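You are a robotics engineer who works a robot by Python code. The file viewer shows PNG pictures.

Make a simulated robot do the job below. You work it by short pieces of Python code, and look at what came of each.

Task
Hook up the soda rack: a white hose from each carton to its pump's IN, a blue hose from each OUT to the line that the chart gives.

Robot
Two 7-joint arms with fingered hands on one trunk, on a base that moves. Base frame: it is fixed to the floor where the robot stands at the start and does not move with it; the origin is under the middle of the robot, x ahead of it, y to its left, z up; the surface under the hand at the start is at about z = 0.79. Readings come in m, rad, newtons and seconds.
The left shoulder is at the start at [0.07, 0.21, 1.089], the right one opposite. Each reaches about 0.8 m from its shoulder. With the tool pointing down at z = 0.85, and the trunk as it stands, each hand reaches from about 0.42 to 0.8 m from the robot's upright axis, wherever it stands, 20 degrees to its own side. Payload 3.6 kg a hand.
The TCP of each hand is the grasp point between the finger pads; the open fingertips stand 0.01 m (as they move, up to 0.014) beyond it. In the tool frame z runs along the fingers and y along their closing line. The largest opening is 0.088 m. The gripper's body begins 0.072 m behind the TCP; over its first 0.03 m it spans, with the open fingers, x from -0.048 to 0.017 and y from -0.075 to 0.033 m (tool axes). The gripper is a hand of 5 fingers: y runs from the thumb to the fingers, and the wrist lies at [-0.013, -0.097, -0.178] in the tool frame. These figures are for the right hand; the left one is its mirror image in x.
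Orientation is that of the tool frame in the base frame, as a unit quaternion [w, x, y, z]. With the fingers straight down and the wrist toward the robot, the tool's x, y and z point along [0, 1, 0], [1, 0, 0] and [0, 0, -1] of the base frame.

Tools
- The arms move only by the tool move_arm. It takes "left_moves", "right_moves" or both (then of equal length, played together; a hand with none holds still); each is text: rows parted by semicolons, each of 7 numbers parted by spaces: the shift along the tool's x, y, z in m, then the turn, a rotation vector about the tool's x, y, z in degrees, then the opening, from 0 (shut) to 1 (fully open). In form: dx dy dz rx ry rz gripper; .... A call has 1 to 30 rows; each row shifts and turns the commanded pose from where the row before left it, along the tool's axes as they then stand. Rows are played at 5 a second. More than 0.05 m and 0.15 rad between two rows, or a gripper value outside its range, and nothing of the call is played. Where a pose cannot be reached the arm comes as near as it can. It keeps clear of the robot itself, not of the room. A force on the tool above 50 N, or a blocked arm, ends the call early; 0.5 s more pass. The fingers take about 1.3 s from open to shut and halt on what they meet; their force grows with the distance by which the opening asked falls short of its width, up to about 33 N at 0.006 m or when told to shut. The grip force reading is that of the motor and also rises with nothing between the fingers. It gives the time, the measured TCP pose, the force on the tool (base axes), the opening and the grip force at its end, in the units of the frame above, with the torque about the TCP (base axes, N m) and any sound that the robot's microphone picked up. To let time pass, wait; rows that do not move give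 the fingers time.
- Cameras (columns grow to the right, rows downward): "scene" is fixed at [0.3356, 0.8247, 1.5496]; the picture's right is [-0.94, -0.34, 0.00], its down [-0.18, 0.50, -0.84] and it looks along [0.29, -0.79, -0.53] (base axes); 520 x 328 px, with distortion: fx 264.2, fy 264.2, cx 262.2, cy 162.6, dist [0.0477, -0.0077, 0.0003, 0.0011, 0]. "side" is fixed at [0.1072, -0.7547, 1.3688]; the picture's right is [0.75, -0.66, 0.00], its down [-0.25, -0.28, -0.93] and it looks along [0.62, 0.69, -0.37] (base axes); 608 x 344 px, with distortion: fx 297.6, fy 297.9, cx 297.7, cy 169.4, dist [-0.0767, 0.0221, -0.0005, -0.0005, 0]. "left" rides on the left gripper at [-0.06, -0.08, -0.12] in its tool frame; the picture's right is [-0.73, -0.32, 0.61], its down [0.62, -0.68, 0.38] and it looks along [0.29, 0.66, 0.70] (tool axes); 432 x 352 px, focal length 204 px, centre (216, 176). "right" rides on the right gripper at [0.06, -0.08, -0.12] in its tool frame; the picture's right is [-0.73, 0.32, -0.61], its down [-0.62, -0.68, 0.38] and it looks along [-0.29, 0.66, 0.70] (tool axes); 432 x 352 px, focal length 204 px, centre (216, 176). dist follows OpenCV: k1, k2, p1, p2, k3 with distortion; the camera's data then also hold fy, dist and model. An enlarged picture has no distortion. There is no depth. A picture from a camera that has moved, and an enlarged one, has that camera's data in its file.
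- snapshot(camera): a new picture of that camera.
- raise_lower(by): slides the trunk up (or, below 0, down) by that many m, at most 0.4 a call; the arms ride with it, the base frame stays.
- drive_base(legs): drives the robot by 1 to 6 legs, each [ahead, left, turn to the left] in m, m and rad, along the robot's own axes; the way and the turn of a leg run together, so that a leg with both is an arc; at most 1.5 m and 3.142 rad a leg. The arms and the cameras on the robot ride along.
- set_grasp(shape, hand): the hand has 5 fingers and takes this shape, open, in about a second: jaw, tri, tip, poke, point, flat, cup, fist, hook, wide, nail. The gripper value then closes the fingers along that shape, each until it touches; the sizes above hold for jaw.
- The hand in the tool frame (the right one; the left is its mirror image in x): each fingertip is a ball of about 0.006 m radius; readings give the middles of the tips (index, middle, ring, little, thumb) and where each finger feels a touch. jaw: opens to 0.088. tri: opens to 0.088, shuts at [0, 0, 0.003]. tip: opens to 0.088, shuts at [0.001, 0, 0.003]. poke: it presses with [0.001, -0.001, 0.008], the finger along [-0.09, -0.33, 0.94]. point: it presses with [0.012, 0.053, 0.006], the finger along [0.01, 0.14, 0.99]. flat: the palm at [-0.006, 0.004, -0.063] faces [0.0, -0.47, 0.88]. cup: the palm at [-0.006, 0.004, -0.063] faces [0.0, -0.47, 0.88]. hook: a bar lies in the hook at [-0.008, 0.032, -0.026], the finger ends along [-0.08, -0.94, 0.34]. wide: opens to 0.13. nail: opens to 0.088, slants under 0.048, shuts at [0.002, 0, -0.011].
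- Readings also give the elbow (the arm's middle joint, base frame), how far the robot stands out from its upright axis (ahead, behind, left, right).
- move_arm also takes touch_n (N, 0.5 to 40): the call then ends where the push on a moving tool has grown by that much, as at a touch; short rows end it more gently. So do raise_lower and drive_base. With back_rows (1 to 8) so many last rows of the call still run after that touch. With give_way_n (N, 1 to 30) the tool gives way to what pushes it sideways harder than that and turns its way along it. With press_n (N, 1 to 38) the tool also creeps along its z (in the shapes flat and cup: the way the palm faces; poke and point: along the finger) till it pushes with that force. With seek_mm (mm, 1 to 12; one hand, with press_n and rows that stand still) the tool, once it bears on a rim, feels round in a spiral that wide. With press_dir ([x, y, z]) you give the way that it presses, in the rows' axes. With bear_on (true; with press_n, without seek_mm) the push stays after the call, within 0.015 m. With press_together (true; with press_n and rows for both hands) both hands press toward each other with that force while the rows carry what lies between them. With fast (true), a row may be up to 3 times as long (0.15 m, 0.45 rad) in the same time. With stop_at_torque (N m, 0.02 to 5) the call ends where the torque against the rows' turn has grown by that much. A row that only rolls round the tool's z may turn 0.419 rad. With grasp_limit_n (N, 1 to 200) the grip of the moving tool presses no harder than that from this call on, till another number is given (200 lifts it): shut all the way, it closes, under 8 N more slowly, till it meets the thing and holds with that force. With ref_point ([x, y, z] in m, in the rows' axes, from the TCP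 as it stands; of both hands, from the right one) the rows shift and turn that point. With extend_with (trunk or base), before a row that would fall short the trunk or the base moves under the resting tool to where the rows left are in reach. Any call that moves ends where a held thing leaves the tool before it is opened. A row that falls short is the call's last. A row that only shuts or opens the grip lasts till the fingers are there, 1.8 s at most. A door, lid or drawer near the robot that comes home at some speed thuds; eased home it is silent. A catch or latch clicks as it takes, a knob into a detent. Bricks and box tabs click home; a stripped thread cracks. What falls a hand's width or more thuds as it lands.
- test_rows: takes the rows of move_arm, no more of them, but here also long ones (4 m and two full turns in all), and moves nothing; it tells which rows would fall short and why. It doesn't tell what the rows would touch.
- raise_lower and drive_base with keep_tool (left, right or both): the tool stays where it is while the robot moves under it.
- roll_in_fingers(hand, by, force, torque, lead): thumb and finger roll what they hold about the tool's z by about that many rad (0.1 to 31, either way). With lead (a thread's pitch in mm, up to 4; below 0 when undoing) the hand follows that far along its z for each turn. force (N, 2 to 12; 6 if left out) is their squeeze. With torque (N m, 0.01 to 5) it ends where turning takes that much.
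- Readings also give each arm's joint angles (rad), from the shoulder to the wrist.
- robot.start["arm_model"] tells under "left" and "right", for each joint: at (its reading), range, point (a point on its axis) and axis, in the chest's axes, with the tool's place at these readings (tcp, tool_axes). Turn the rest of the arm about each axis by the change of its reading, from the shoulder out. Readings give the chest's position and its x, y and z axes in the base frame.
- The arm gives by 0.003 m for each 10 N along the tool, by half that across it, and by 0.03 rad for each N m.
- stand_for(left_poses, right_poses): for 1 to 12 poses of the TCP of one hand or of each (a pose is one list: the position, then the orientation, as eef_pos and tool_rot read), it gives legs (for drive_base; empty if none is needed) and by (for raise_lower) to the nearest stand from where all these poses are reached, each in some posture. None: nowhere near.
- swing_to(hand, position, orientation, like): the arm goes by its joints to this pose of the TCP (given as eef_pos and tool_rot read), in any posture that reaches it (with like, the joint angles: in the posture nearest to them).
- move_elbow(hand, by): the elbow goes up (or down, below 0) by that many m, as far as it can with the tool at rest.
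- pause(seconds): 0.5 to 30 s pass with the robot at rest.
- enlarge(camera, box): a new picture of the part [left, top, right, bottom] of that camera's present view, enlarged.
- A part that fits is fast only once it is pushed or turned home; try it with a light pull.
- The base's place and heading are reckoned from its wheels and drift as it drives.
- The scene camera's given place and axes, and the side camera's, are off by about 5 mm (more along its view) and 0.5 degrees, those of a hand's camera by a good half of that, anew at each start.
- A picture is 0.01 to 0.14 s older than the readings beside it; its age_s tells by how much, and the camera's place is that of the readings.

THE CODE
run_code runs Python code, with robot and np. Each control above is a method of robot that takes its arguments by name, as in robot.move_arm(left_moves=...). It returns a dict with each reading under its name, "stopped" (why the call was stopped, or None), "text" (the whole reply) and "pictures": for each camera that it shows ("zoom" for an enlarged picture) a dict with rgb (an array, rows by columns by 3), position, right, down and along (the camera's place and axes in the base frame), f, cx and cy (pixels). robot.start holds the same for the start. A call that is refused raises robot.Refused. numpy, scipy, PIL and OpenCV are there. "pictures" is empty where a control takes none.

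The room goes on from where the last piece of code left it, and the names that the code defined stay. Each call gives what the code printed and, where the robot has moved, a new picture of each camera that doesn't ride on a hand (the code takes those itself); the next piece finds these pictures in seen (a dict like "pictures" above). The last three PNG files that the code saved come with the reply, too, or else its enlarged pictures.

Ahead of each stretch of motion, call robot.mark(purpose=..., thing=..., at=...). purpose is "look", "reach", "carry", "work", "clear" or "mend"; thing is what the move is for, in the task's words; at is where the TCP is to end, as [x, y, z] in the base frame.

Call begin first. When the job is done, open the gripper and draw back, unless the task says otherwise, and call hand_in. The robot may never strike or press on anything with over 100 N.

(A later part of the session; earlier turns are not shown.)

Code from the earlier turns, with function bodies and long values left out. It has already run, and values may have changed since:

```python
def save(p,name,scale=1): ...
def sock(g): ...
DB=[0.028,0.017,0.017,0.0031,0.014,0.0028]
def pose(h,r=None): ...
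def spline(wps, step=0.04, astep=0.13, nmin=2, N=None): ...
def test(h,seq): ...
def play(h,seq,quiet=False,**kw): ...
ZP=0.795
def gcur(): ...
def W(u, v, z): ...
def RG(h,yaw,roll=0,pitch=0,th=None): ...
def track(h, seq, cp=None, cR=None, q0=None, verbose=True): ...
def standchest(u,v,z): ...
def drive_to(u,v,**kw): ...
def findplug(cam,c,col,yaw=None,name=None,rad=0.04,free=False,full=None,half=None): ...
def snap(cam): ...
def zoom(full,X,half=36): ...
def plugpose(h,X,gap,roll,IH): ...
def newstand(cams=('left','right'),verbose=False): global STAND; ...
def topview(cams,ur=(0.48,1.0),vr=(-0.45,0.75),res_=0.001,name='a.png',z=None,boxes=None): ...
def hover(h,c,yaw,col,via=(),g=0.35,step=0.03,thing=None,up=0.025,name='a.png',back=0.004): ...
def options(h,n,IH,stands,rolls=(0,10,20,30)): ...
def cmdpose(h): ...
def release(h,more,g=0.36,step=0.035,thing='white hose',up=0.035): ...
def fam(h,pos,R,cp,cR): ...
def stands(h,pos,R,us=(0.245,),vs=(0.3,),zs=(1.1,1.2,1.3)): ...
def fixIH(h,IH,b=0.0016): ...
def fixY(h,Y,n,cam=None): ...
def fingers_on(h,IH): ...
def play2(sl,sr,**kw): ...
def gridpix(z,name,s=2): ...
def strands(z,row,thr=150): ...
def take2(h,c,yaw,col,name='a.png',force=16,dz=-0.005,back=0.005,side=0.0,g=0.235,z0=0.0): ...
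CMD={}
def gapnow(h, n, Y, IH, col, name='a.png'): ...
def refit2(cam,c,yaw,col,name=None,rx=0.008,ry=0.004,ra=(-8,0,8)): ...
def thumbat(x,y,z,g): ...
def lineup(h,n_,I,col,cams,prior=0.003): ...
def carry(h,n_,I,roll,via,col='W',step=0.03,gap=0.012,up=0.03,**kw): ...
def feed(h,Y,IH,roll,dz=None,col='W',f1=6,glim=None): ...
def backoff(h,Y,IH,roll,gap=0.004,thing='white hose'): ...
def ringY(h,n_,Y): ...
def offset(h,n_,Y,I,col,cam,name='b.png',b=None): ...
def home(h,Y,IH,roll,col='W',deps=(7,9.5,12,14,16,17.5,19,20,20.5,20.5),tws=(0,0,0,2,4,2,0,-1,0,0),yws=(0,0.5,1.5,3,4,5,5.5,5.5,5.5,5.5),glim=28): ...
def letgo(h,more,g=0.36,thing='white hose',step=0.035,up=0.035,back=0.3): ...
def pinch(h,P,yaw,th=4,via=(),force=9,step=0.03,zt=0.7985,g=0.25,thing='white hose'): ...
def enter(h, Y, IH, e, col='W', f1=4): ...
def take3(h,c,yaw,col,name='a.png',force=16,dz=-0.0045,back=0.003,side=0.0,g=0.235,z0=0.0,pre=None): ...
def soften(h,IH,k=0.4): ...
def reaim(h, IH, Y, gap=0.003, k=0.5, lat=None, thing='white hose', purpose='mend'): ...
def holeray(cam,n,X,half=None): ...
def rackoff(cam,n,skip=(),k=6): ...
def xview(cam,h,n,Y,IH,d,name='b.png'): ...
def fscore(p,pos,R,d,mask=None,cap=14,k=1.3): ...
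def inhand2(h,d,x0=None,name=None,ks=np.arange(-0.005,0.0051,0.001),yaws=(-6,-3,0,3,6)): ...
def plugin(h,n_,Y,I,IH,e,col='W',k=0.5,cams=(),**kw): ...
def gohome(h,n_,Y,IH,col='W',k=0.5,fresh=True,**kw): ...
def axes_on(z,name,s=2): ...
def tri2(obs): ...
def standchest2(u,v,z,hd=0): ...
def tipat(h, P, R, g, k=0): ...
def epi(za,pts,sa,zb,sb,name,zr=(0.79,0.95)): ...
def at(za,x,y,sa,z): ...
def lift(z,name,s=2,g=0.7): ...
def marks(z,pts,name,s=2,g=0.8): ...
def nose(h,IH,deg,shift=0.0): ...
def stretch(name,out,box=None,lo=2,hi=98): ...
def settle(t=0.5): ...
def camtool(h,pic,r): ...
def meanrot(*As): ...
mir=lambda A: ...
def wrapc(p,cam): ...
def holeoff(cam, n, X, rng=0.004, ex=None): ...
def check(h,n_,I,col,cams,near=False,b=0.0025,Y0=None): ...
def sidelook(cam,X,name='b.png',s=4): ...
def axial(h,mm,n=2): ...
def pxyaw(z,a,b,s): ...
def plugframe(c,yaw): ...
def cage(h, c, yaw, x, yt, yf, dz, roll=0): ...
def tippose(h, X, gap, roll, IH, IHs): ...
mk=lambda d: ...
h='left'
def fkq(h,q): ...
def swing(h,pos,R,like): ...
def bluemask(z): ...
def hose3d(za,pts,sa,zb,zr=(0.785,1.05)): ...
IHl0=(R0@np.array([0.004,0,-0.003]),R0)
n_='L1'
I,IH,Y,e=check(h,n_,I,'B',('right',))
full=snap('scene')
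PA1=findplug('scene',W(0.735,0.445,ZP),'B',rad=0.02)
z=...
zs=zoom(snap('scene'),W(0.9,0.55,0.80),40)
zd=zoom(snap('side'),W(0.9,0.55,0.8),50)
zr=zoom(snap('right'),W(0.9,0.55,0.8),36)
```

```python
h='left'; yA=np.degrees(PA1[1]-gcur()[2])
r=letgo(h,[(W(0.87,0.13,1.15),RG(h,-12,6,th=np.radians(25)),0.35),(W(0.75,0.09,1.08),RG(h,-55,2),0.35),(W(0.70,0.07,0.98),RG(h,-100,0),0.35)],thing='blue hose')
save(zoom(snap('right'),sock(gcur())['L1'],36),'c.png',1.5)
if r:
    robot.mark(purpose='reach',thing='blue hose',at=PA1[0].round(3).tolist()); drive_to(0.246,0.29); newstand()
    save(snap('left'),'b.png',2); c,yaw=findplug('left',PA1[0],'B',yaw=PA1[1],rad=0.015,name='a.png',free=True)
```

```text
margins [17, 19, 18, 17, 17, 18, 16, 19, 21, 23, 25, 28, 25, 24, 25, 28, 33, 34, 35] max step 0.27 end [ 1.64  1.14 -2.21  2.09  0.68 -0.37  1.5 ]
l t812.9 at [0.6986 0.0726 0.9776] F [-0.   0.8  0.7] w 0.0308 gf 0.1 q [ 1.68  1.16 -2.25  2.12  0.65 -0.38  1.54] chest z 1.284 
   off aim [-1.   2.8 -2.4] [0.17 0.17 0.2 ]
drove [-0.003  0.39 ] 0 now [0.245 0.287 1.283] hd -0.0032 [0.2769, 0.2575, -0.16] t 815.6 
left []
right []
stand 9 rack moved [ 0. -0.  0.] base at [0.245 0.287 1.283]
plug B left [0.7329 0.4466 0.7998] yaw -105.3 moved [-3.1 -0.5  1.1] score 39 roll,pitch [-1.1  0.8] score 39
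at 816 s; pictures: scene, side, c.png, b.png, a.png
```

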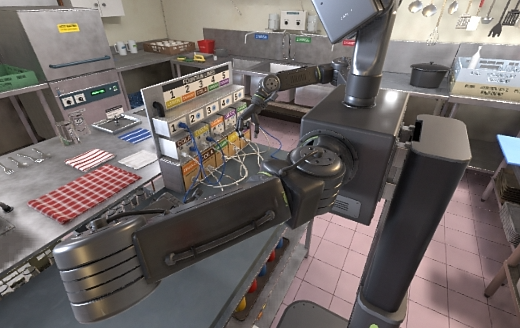

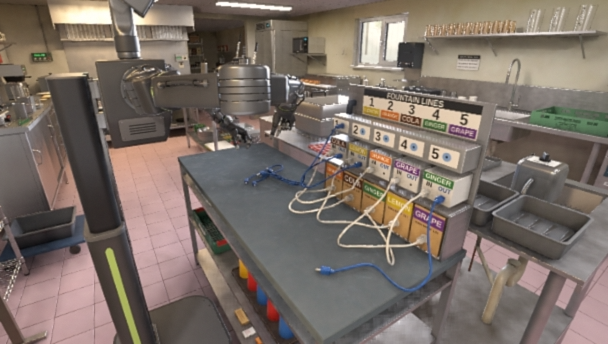

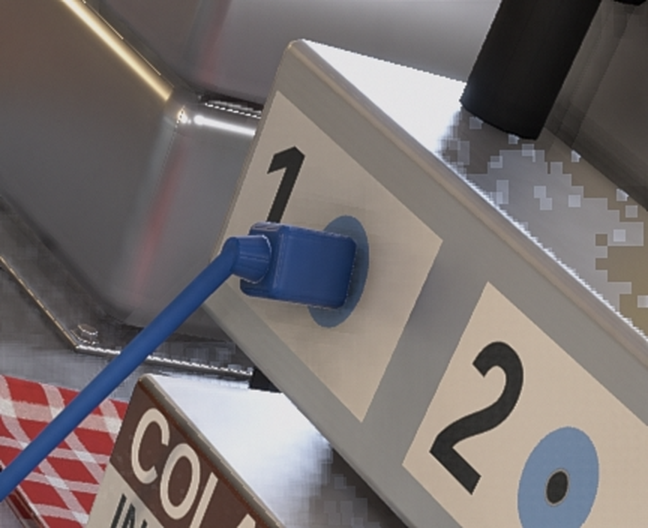

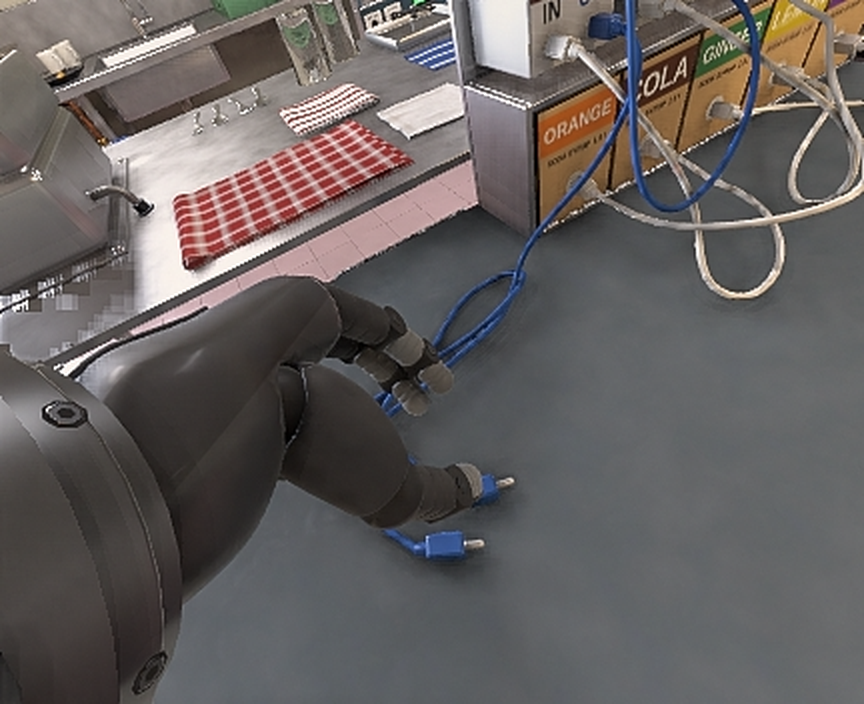

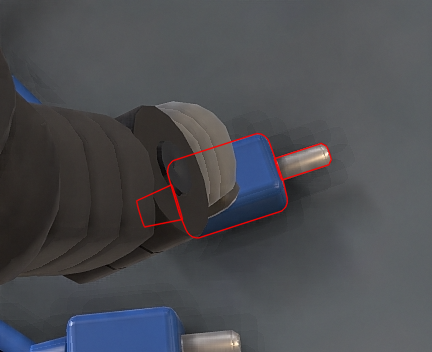

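```python
c[2]=ZP; res=hover(h,c,yaw,'B',[],back=0.004,g=0.31); c,yaw=res[:2]; save(snap(h),'b.png',2)
```

```text
margins [37, 42, 48, 52, 56, 59, 60] max step 0.11 end [ 1.13  0.87 -1.96  1.55  0.69 -0.09  1.27]
l t817.5 at [0.7342 0.4512 0.8299] F [ 0.1 -0.4 -1. ] w 0.0277 gf 0.0 q [ 1.16  0.86 -2.01  1.56  0.47 -0.09  1.52] chest z 1.285 
   off aim [ 0.2 -0.5  1.4] [-0.    0.11 -0.13]
refit [0.7343 0.4453 0.7987] yaw -105.9 moved [ 1.2 -1.5  0. ] score 45
at 818 s; pictures: scene, side, a.png, b.png
```

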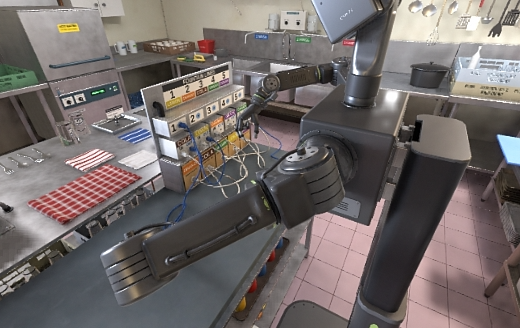

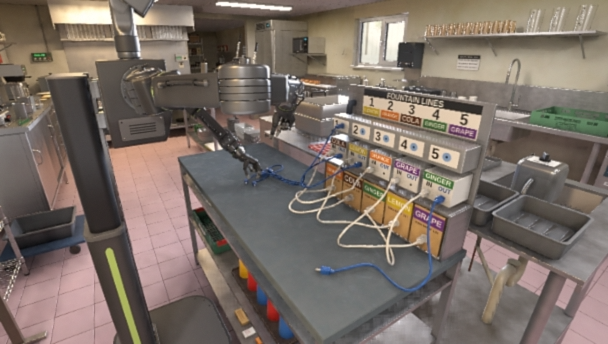

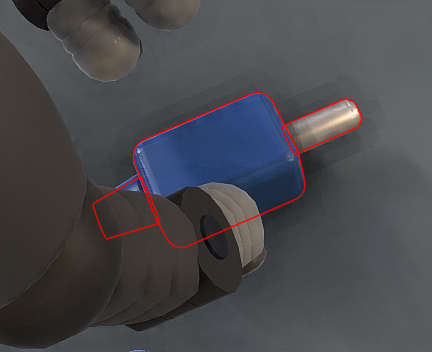

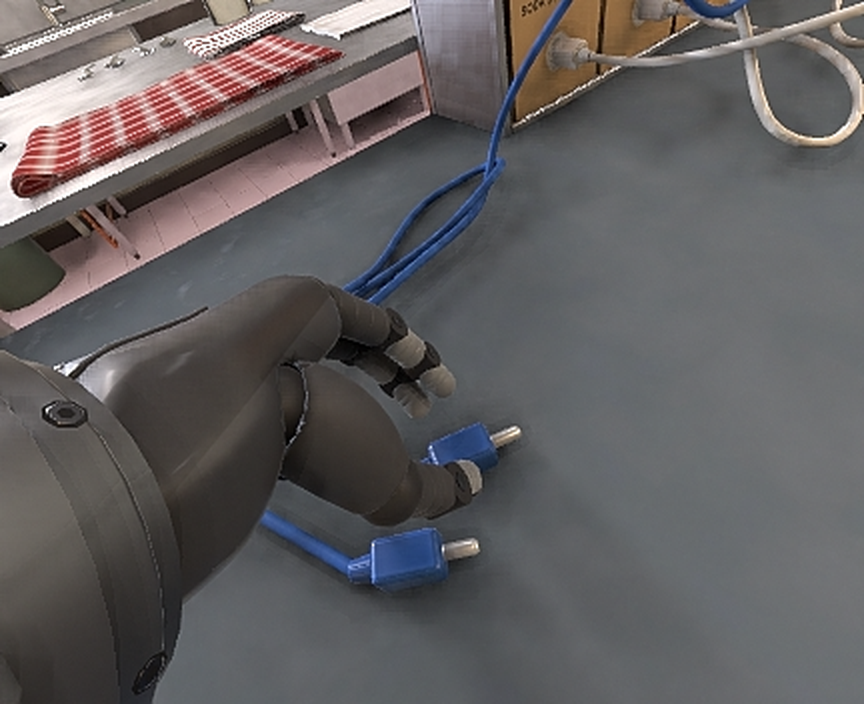

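```python
I=take3(h,c,yaw,'B',back=0.004,force=18)
```

```text
l t820.4 at [0.7374 0.4508 0.8015] F [ 2.4  0.7 10. ] w 0.0141 gf 18.0 q [ 1.05  0.81 -1.94  1.44  0.44 -0.04  1.5 ] chest z 1.283 
    {'left_touch': [[-8, 10, 2], [8, 10, 5], None, None, [0, -8, 2]]}
   off aim [2.  0.1 2.5] [-0.27 -0.65  0.22]
in hand: c [ 5.8 -0.6 -1. ] rot [ 1.6 -2.  -1.4] scores [94, 71, 95, 94, 94]
   depth bias vs table 2.1
   tips in plug frame (index,middle,thumb) [[2.6, 12.1, 3.8], [-12.5, 12.8, -1.3], [-4.4, -12.6, 2.0]]
at 820 s; pictures: scene, side, a.png
```

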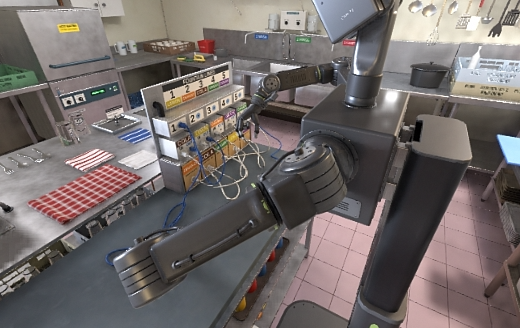

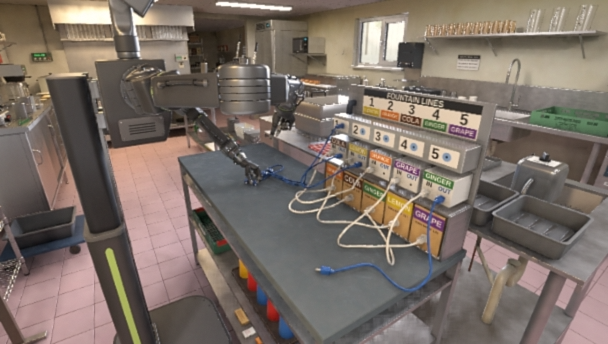

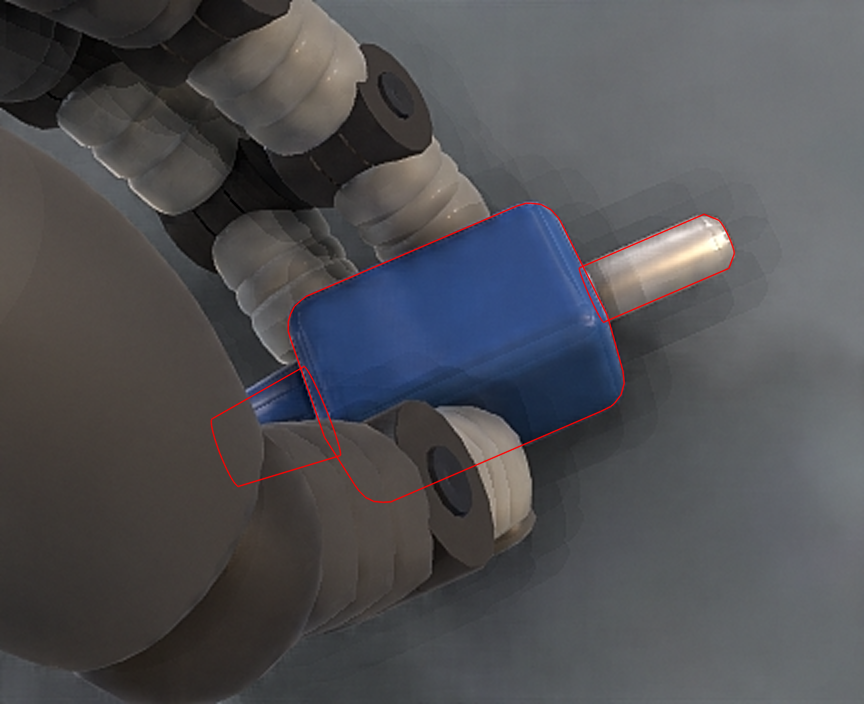

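```python
p,R=pose(h); robot.mark(purpose='carry',thing='blue hose',at=plugpose(h,sock(gcur())['O3'],-0.014,6,IHl0)[0].round(3).tolist())
seq=[(CMD[h],R,0)]+spline([(p+[0,0,0.002],R,0),(W(0.738,0.46,0.835),R,0),(W(0.745,0.52,0.855),RG(h,-116,0),0),(W(0.755,0.65,0.86),RG(h,-130,0),0)],step=0.018); track(h,seq); t=test(h,seq); print(t[:40])
if t.startswith('every'):
    r=play(h,seq); I=inhand2(h,DB,x0=I,name='a.png'); fingers_on(h,fixIH(h,I,0.002)); save(snap(h),'b.png',2); save(zoom(snap('right'),W(0.82,0.55,0.8),60),'c.png',2)
```

```text
margins [62, 62, 60, 48, 36, 34, 32, 31, 30, 38, 37, 36, 36, 33, 28, 24] max step 0.42 end [ 1.24  0.81 -2.21  0.71 -0.02  1.03  1.76]
every row is in reach
left fingertips at
l t824.3 at [0.7551 0.6503 0.8594] F [-0.2  0.7 -0.6] w 0.0116 gf 12.7 q [ 1.23  0.83 -2.14  0.74 -0.1   1.02  1.8 ] chest z 1.282 
    {'left_touch': [[-7, 9, 3], [6, 9, 2], None, None, [1, -8, 3]]}
   off aim [ 0.1  0.3 -0.6] [ 0.14  0.47 -0.21]
in hand: c [ 5.6 -1.  -1.4] rot [-0.4 -4.5 -3. ] scores [94, 92, 78, 93, 93]
   tips in plug frame (index,middle,thumb) [[2.6, 12.5, 4.4], [-11.7, 12.7, -2.7], [-5.6, -12.4, 1.4]]
at 829 s; pictures: scene, side, a.png, b.png, c.png
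```

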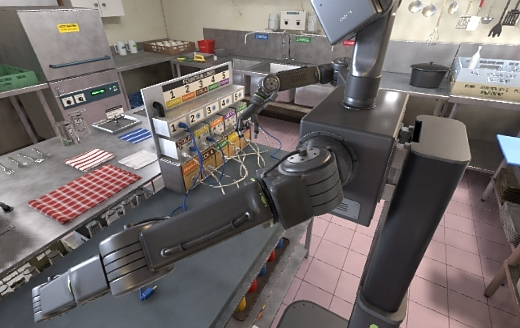

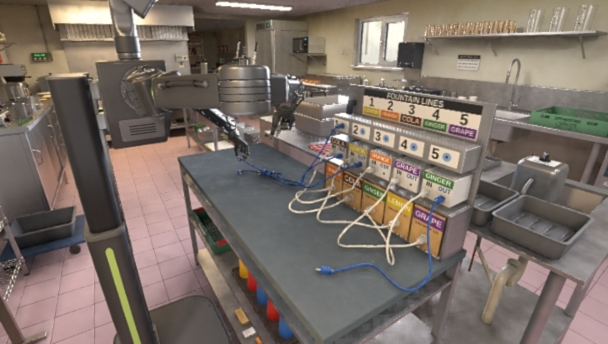

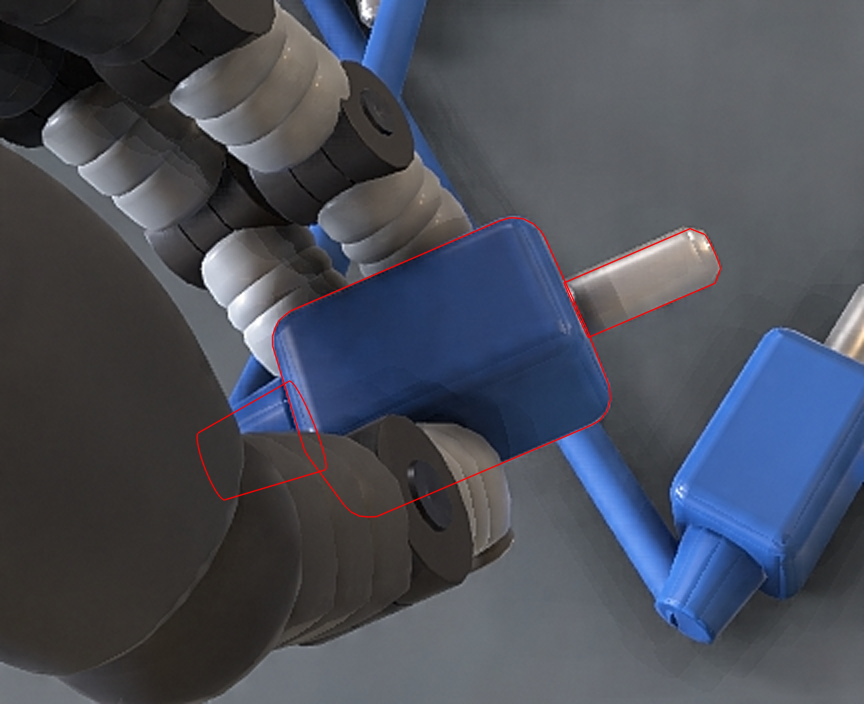

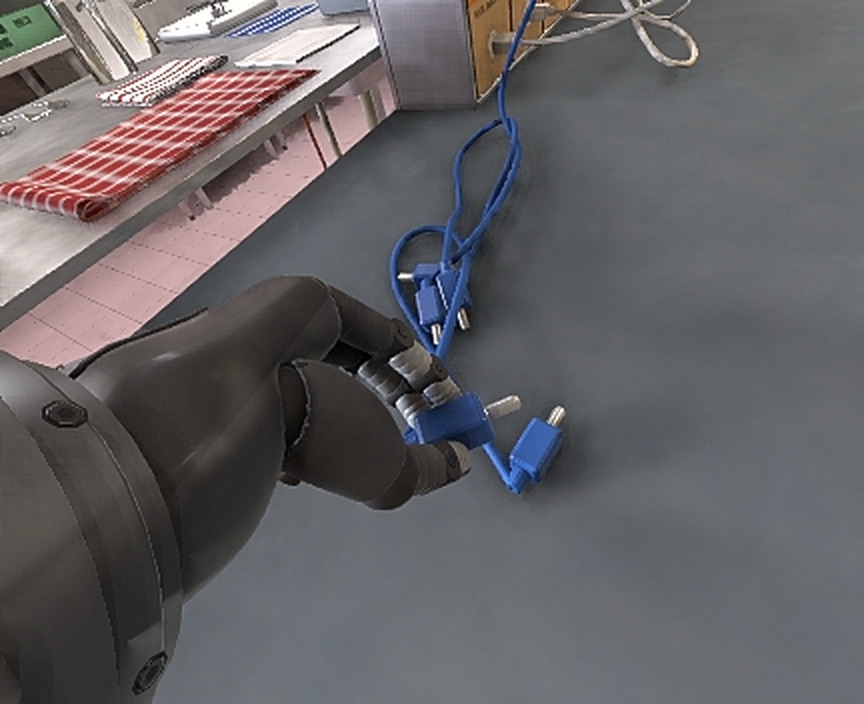

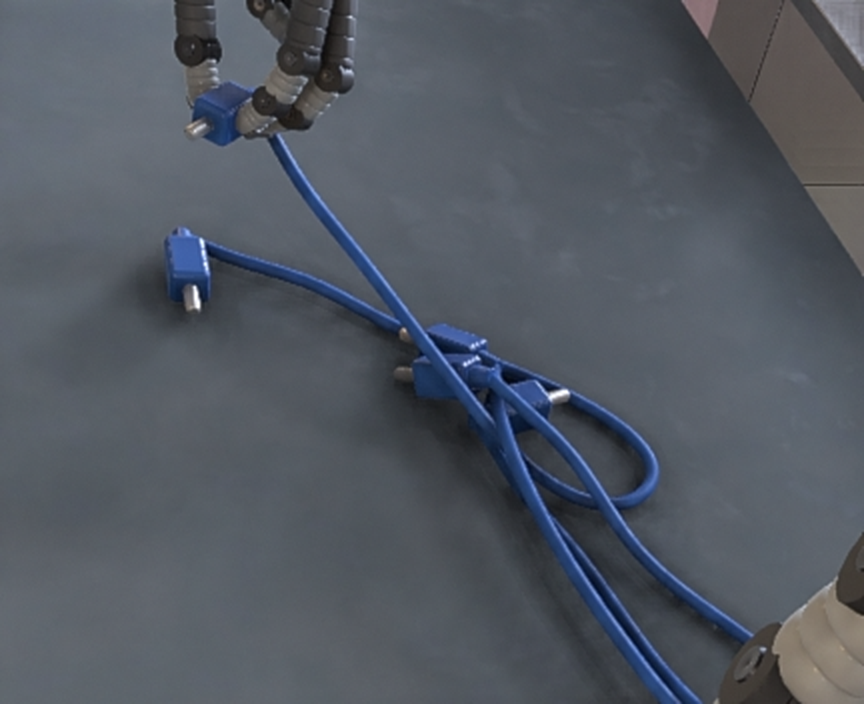

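```python
zl=zoom(snap('left'),W(0.86,0.5,0.8),36); marks(zl,[],'a.png',2.5,0.7); zr=zoom(snap('right'),W(0.86,0.5,0.8),36); marks(zr,[],'b.png',2.5,0.7); topview(['right'],ur=(0.6,1.05),vr=(0.15,0.85),res_=0.0007,name='c.png')
```

```text
at 834 s; pictures: a.png, b.png, c.png
```

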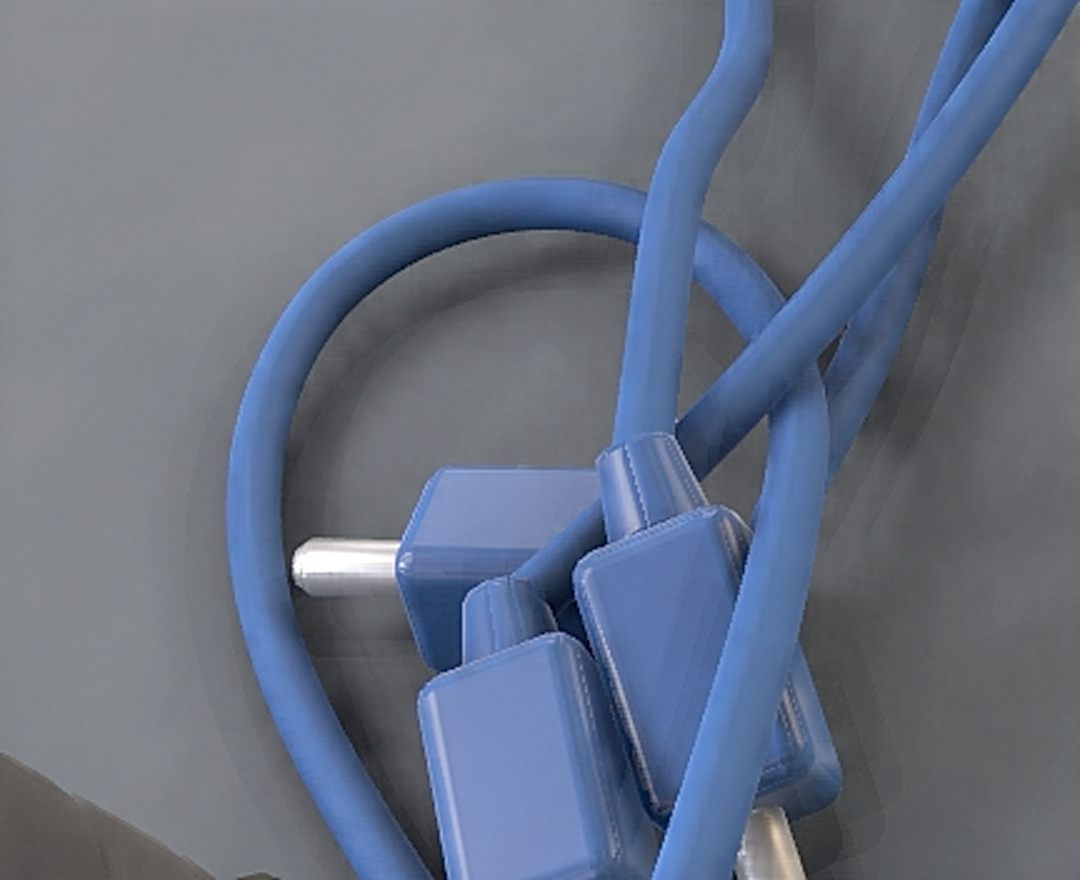

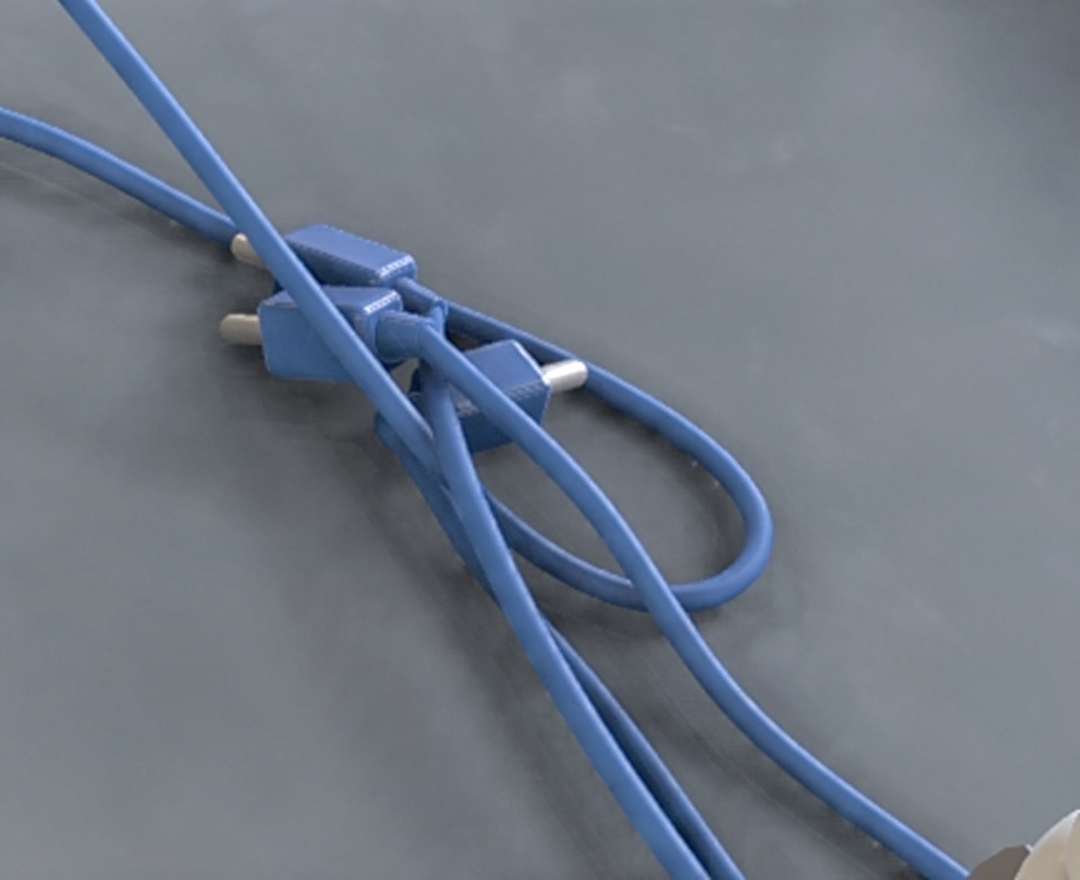

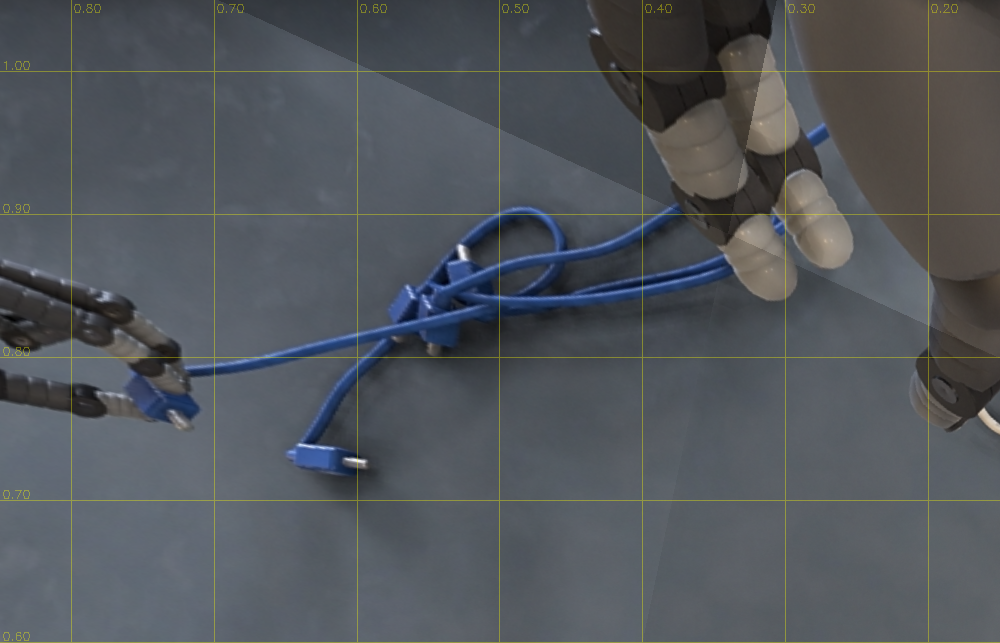

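```python
p,R=pose(h)
seq=spline([(p,R,0),(W(0.69,0.655,0.865),RG(h,-145,0),0),(W(0.62,0.70,0.87),RG(h,-158,0),0)],step=0.014); track(h,seq); t=test(h,seq); print(t[:40])
if t.startswith('every'):
    r=play(h,seq); I=inhand2(h,DB,x0=I,name='a.png'); fingers_on(h,fixIH(h,I,0.002)); save(snap(h),'b.png',2); save(zoom(snap('right'),W(0.76,0.58,0.8),60),'c.png',2)
```

```text
margins [27, 30, 33, 36, 35, 33, 32, 30, 28, 26, 24, 22, 21] max step 0.05 end [ 1.35  1.08 -2.28  1.05 -0.34  1.2   1.46]
every row is in reach
left fingertips at
l t836.7 at [0.6209 0.6999 0.8693] F [-0.5  0.1 -0.9] w 0.0116 gf 12.3 q [ 1.27  1.09 -2.17  1.03 -0.38  1.22  1.48] chest z 1.286 
    {'left_touch': [[-6, 8, 3], [7, 10, 3], None, None, [1, -9, 2]]}
   off aim [ 0.9 -0.2 -0.7] [-0.35 -0.03  0.22]
in hand: c [ 5.3 -0.8 -2.1] rot [-0.1 -7.7 -6. ] scores [92, 92, 76, 93, 92]
   tips in plug frame (index,middle,thumb) [[2.6, 12.4, 4.8], [-12.1, 11.9, -1.5], [-4.4, -12.9, 2.4]]
at 837 s; pictures: scene, side, a.png, b.png, c.png
```

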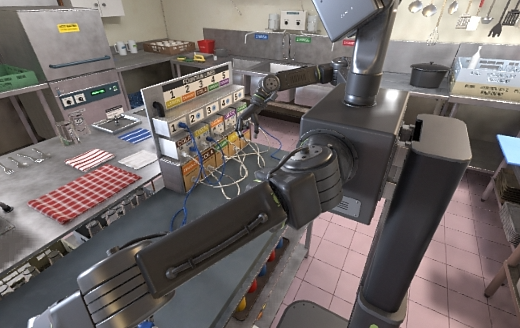

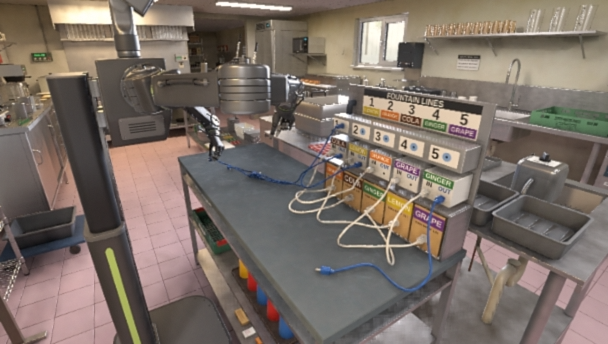

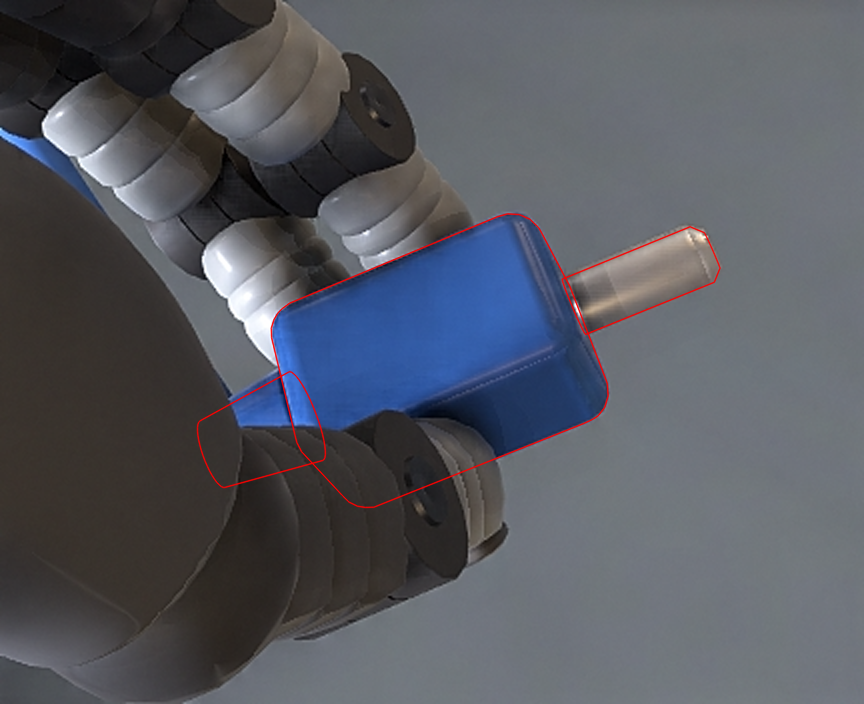

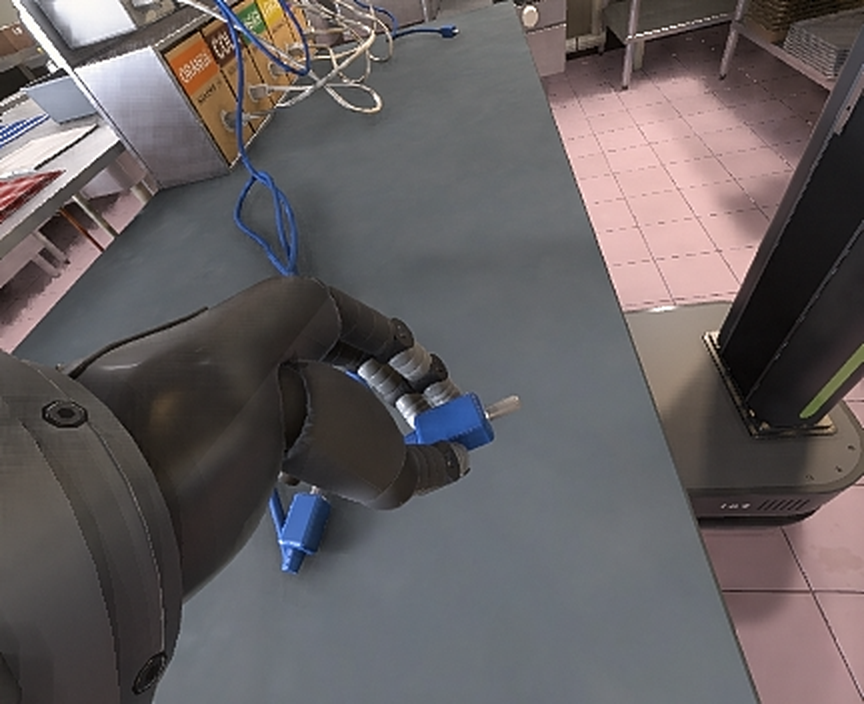

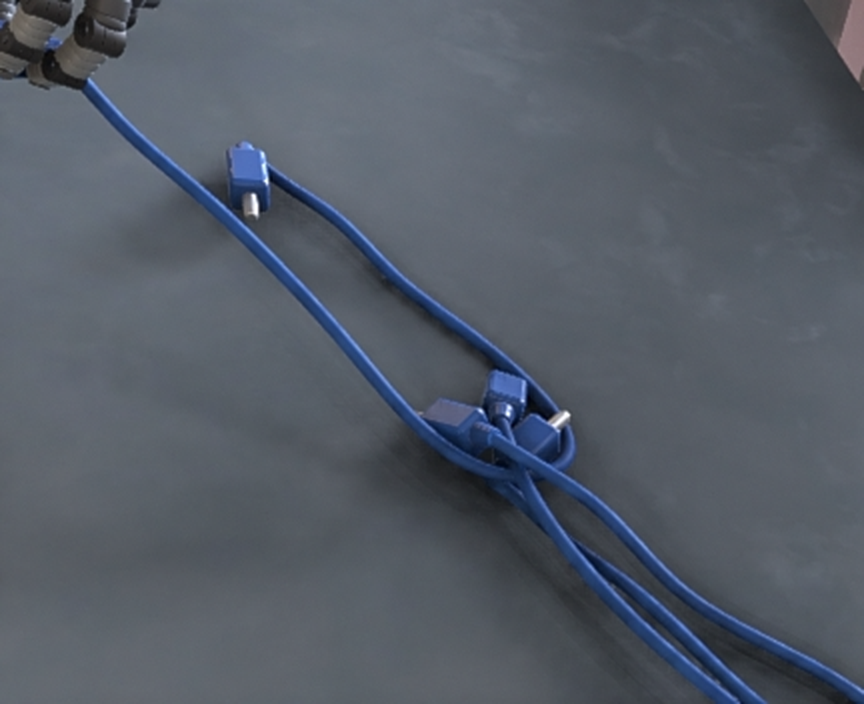

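```python
p,R=pose(h)
seq=spline([(p,R,0),(W(0.585,0.79,0.87),RG(h,-150,0),0)],step=0.012); track(h,seq); t=test(h,seq); print(t[:140])
if t.startswith('every'):
    r=play(h,seq+[seq[-1]]*2); print(r.get('left_mean force')); I=inhand2(h,DB,x0=I,name='a.png'); fingers_on(h,fixIH(h,I,0.002)); save(snap(h),'b.png',2); save(zoom(snap('right'),W(0.74,0.6,0.8),60),'c.png',2)
```

```text
margins [19, 18, 17, 15, 13, 11, 8, 5, 3, 1] max step 0.12 end [ 1.23  1.08 -2.42  0.71 -0.05  1.4   1.27]
every row is in reach
left fingertips at the last pose, as now bent (base frame): [[0.693, 0.684, 0.871], [0.706, 0.688, 0.865], [0.736, 0.7
l t839.3 at [0.5846 0.7924 0.8704] F [ 0.2 -0.7 -0.2] w 0.0116 gf 12.6 q [ 1.12  1.13 -2.11  0.72 -0.26  1.41  1.34] chest z 1.286 
    {'left_touch': [[-7, 8, 3], [8, 10, 3], None, None, [1, -8, 3]]}
   off aim [-0.   2.4  0.4] [ 0.31 -0.14 -0.19]
[0.34, -0.36, -0.22]
in hand: c [ 5.4 -0.4 -2.4] rot [-0.8 -8.2 -6.1] scores [92, 69, 92, 93, 92]
   tips in plug frame (index,middle,thumb) [[2.7, 12.1, 5.2], [-12.8, 11.4, 0.3], [-4.4, -13.3, 2.6]]
at 840 s; pictures: scene, side, a.png, b.png, c.png
```

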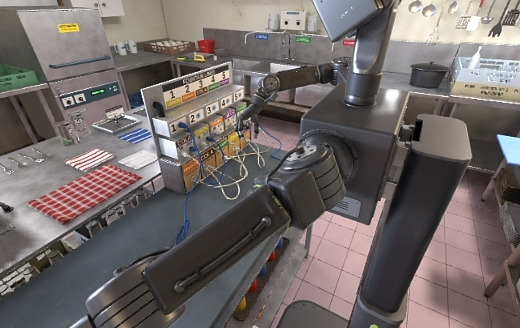

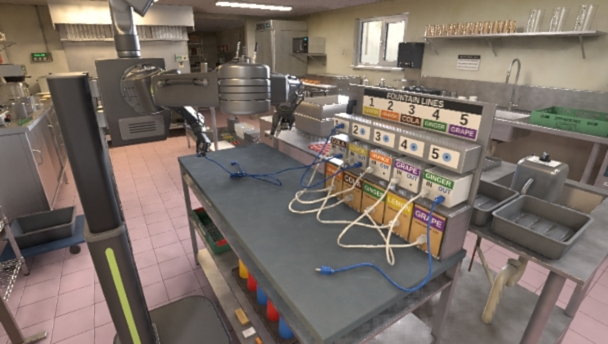

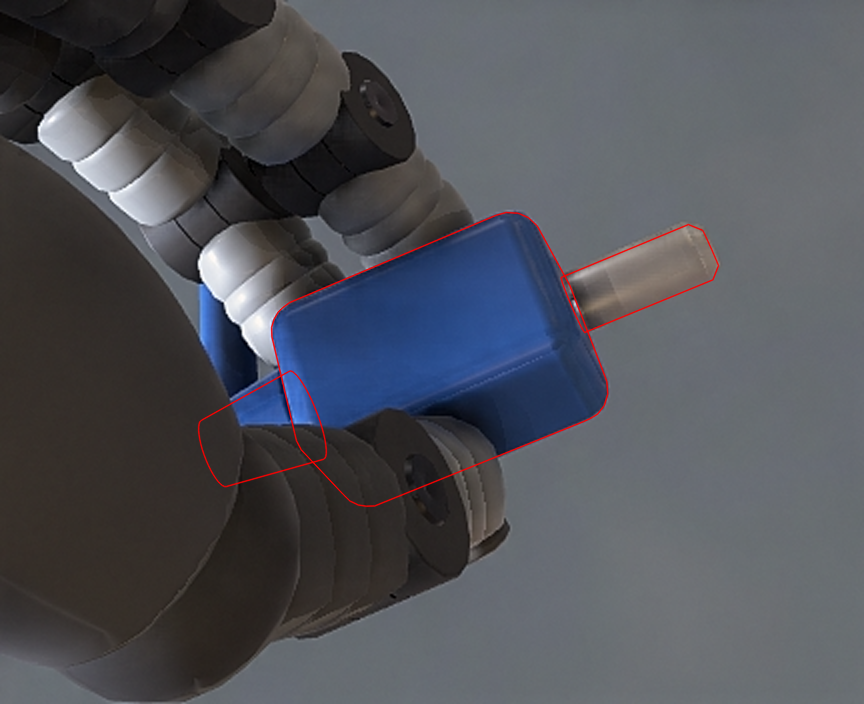

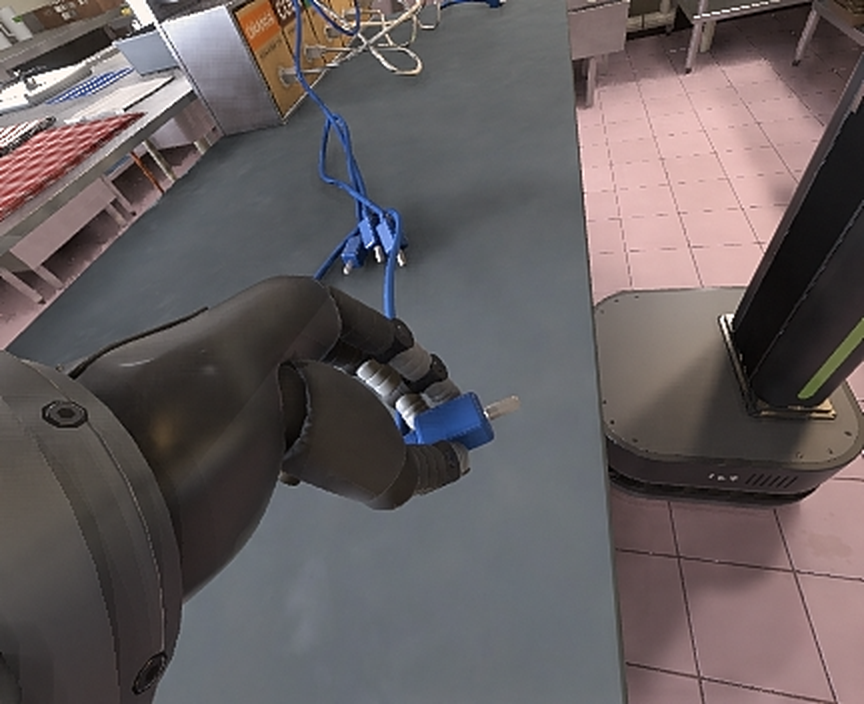

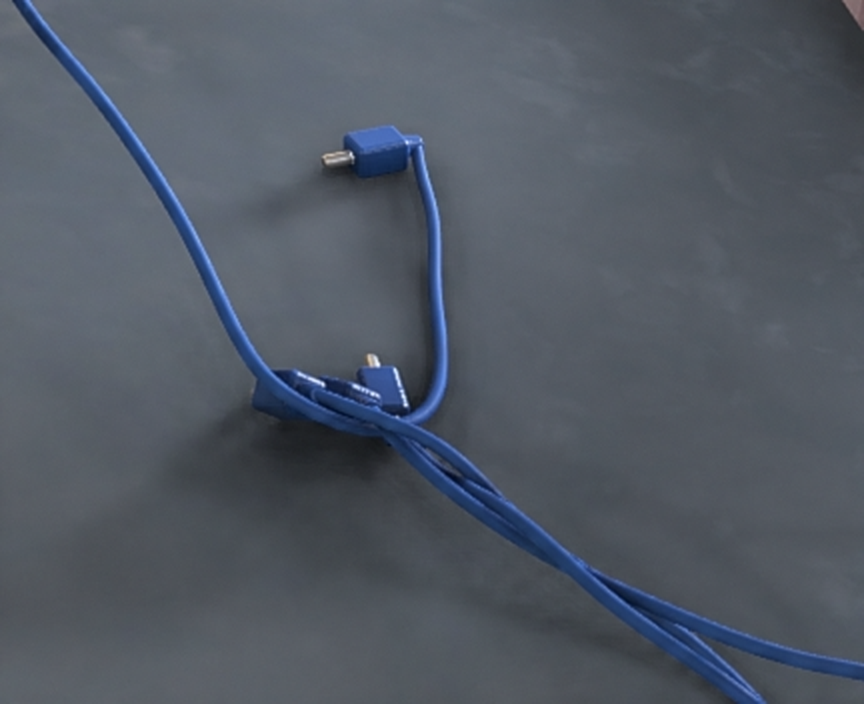

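```python
fl=snap('left'); fr=snap('right')
zl=zoom(fl,W(0.74,0.575,0.80),36); marks(zl,[],'a.png',2.5,0.65); zl2=zoom(fl,W(0.8,0.42,0.81),36); marks(zl2,[],'b.png',2.5,0.65); zr=zoom(fr,W(0.79,0.44,0.81),62); marks(zr,[],'c.png',2.5,0.65)
```

```text
at 840 s; pictures: a.png, b.png, c.png
```

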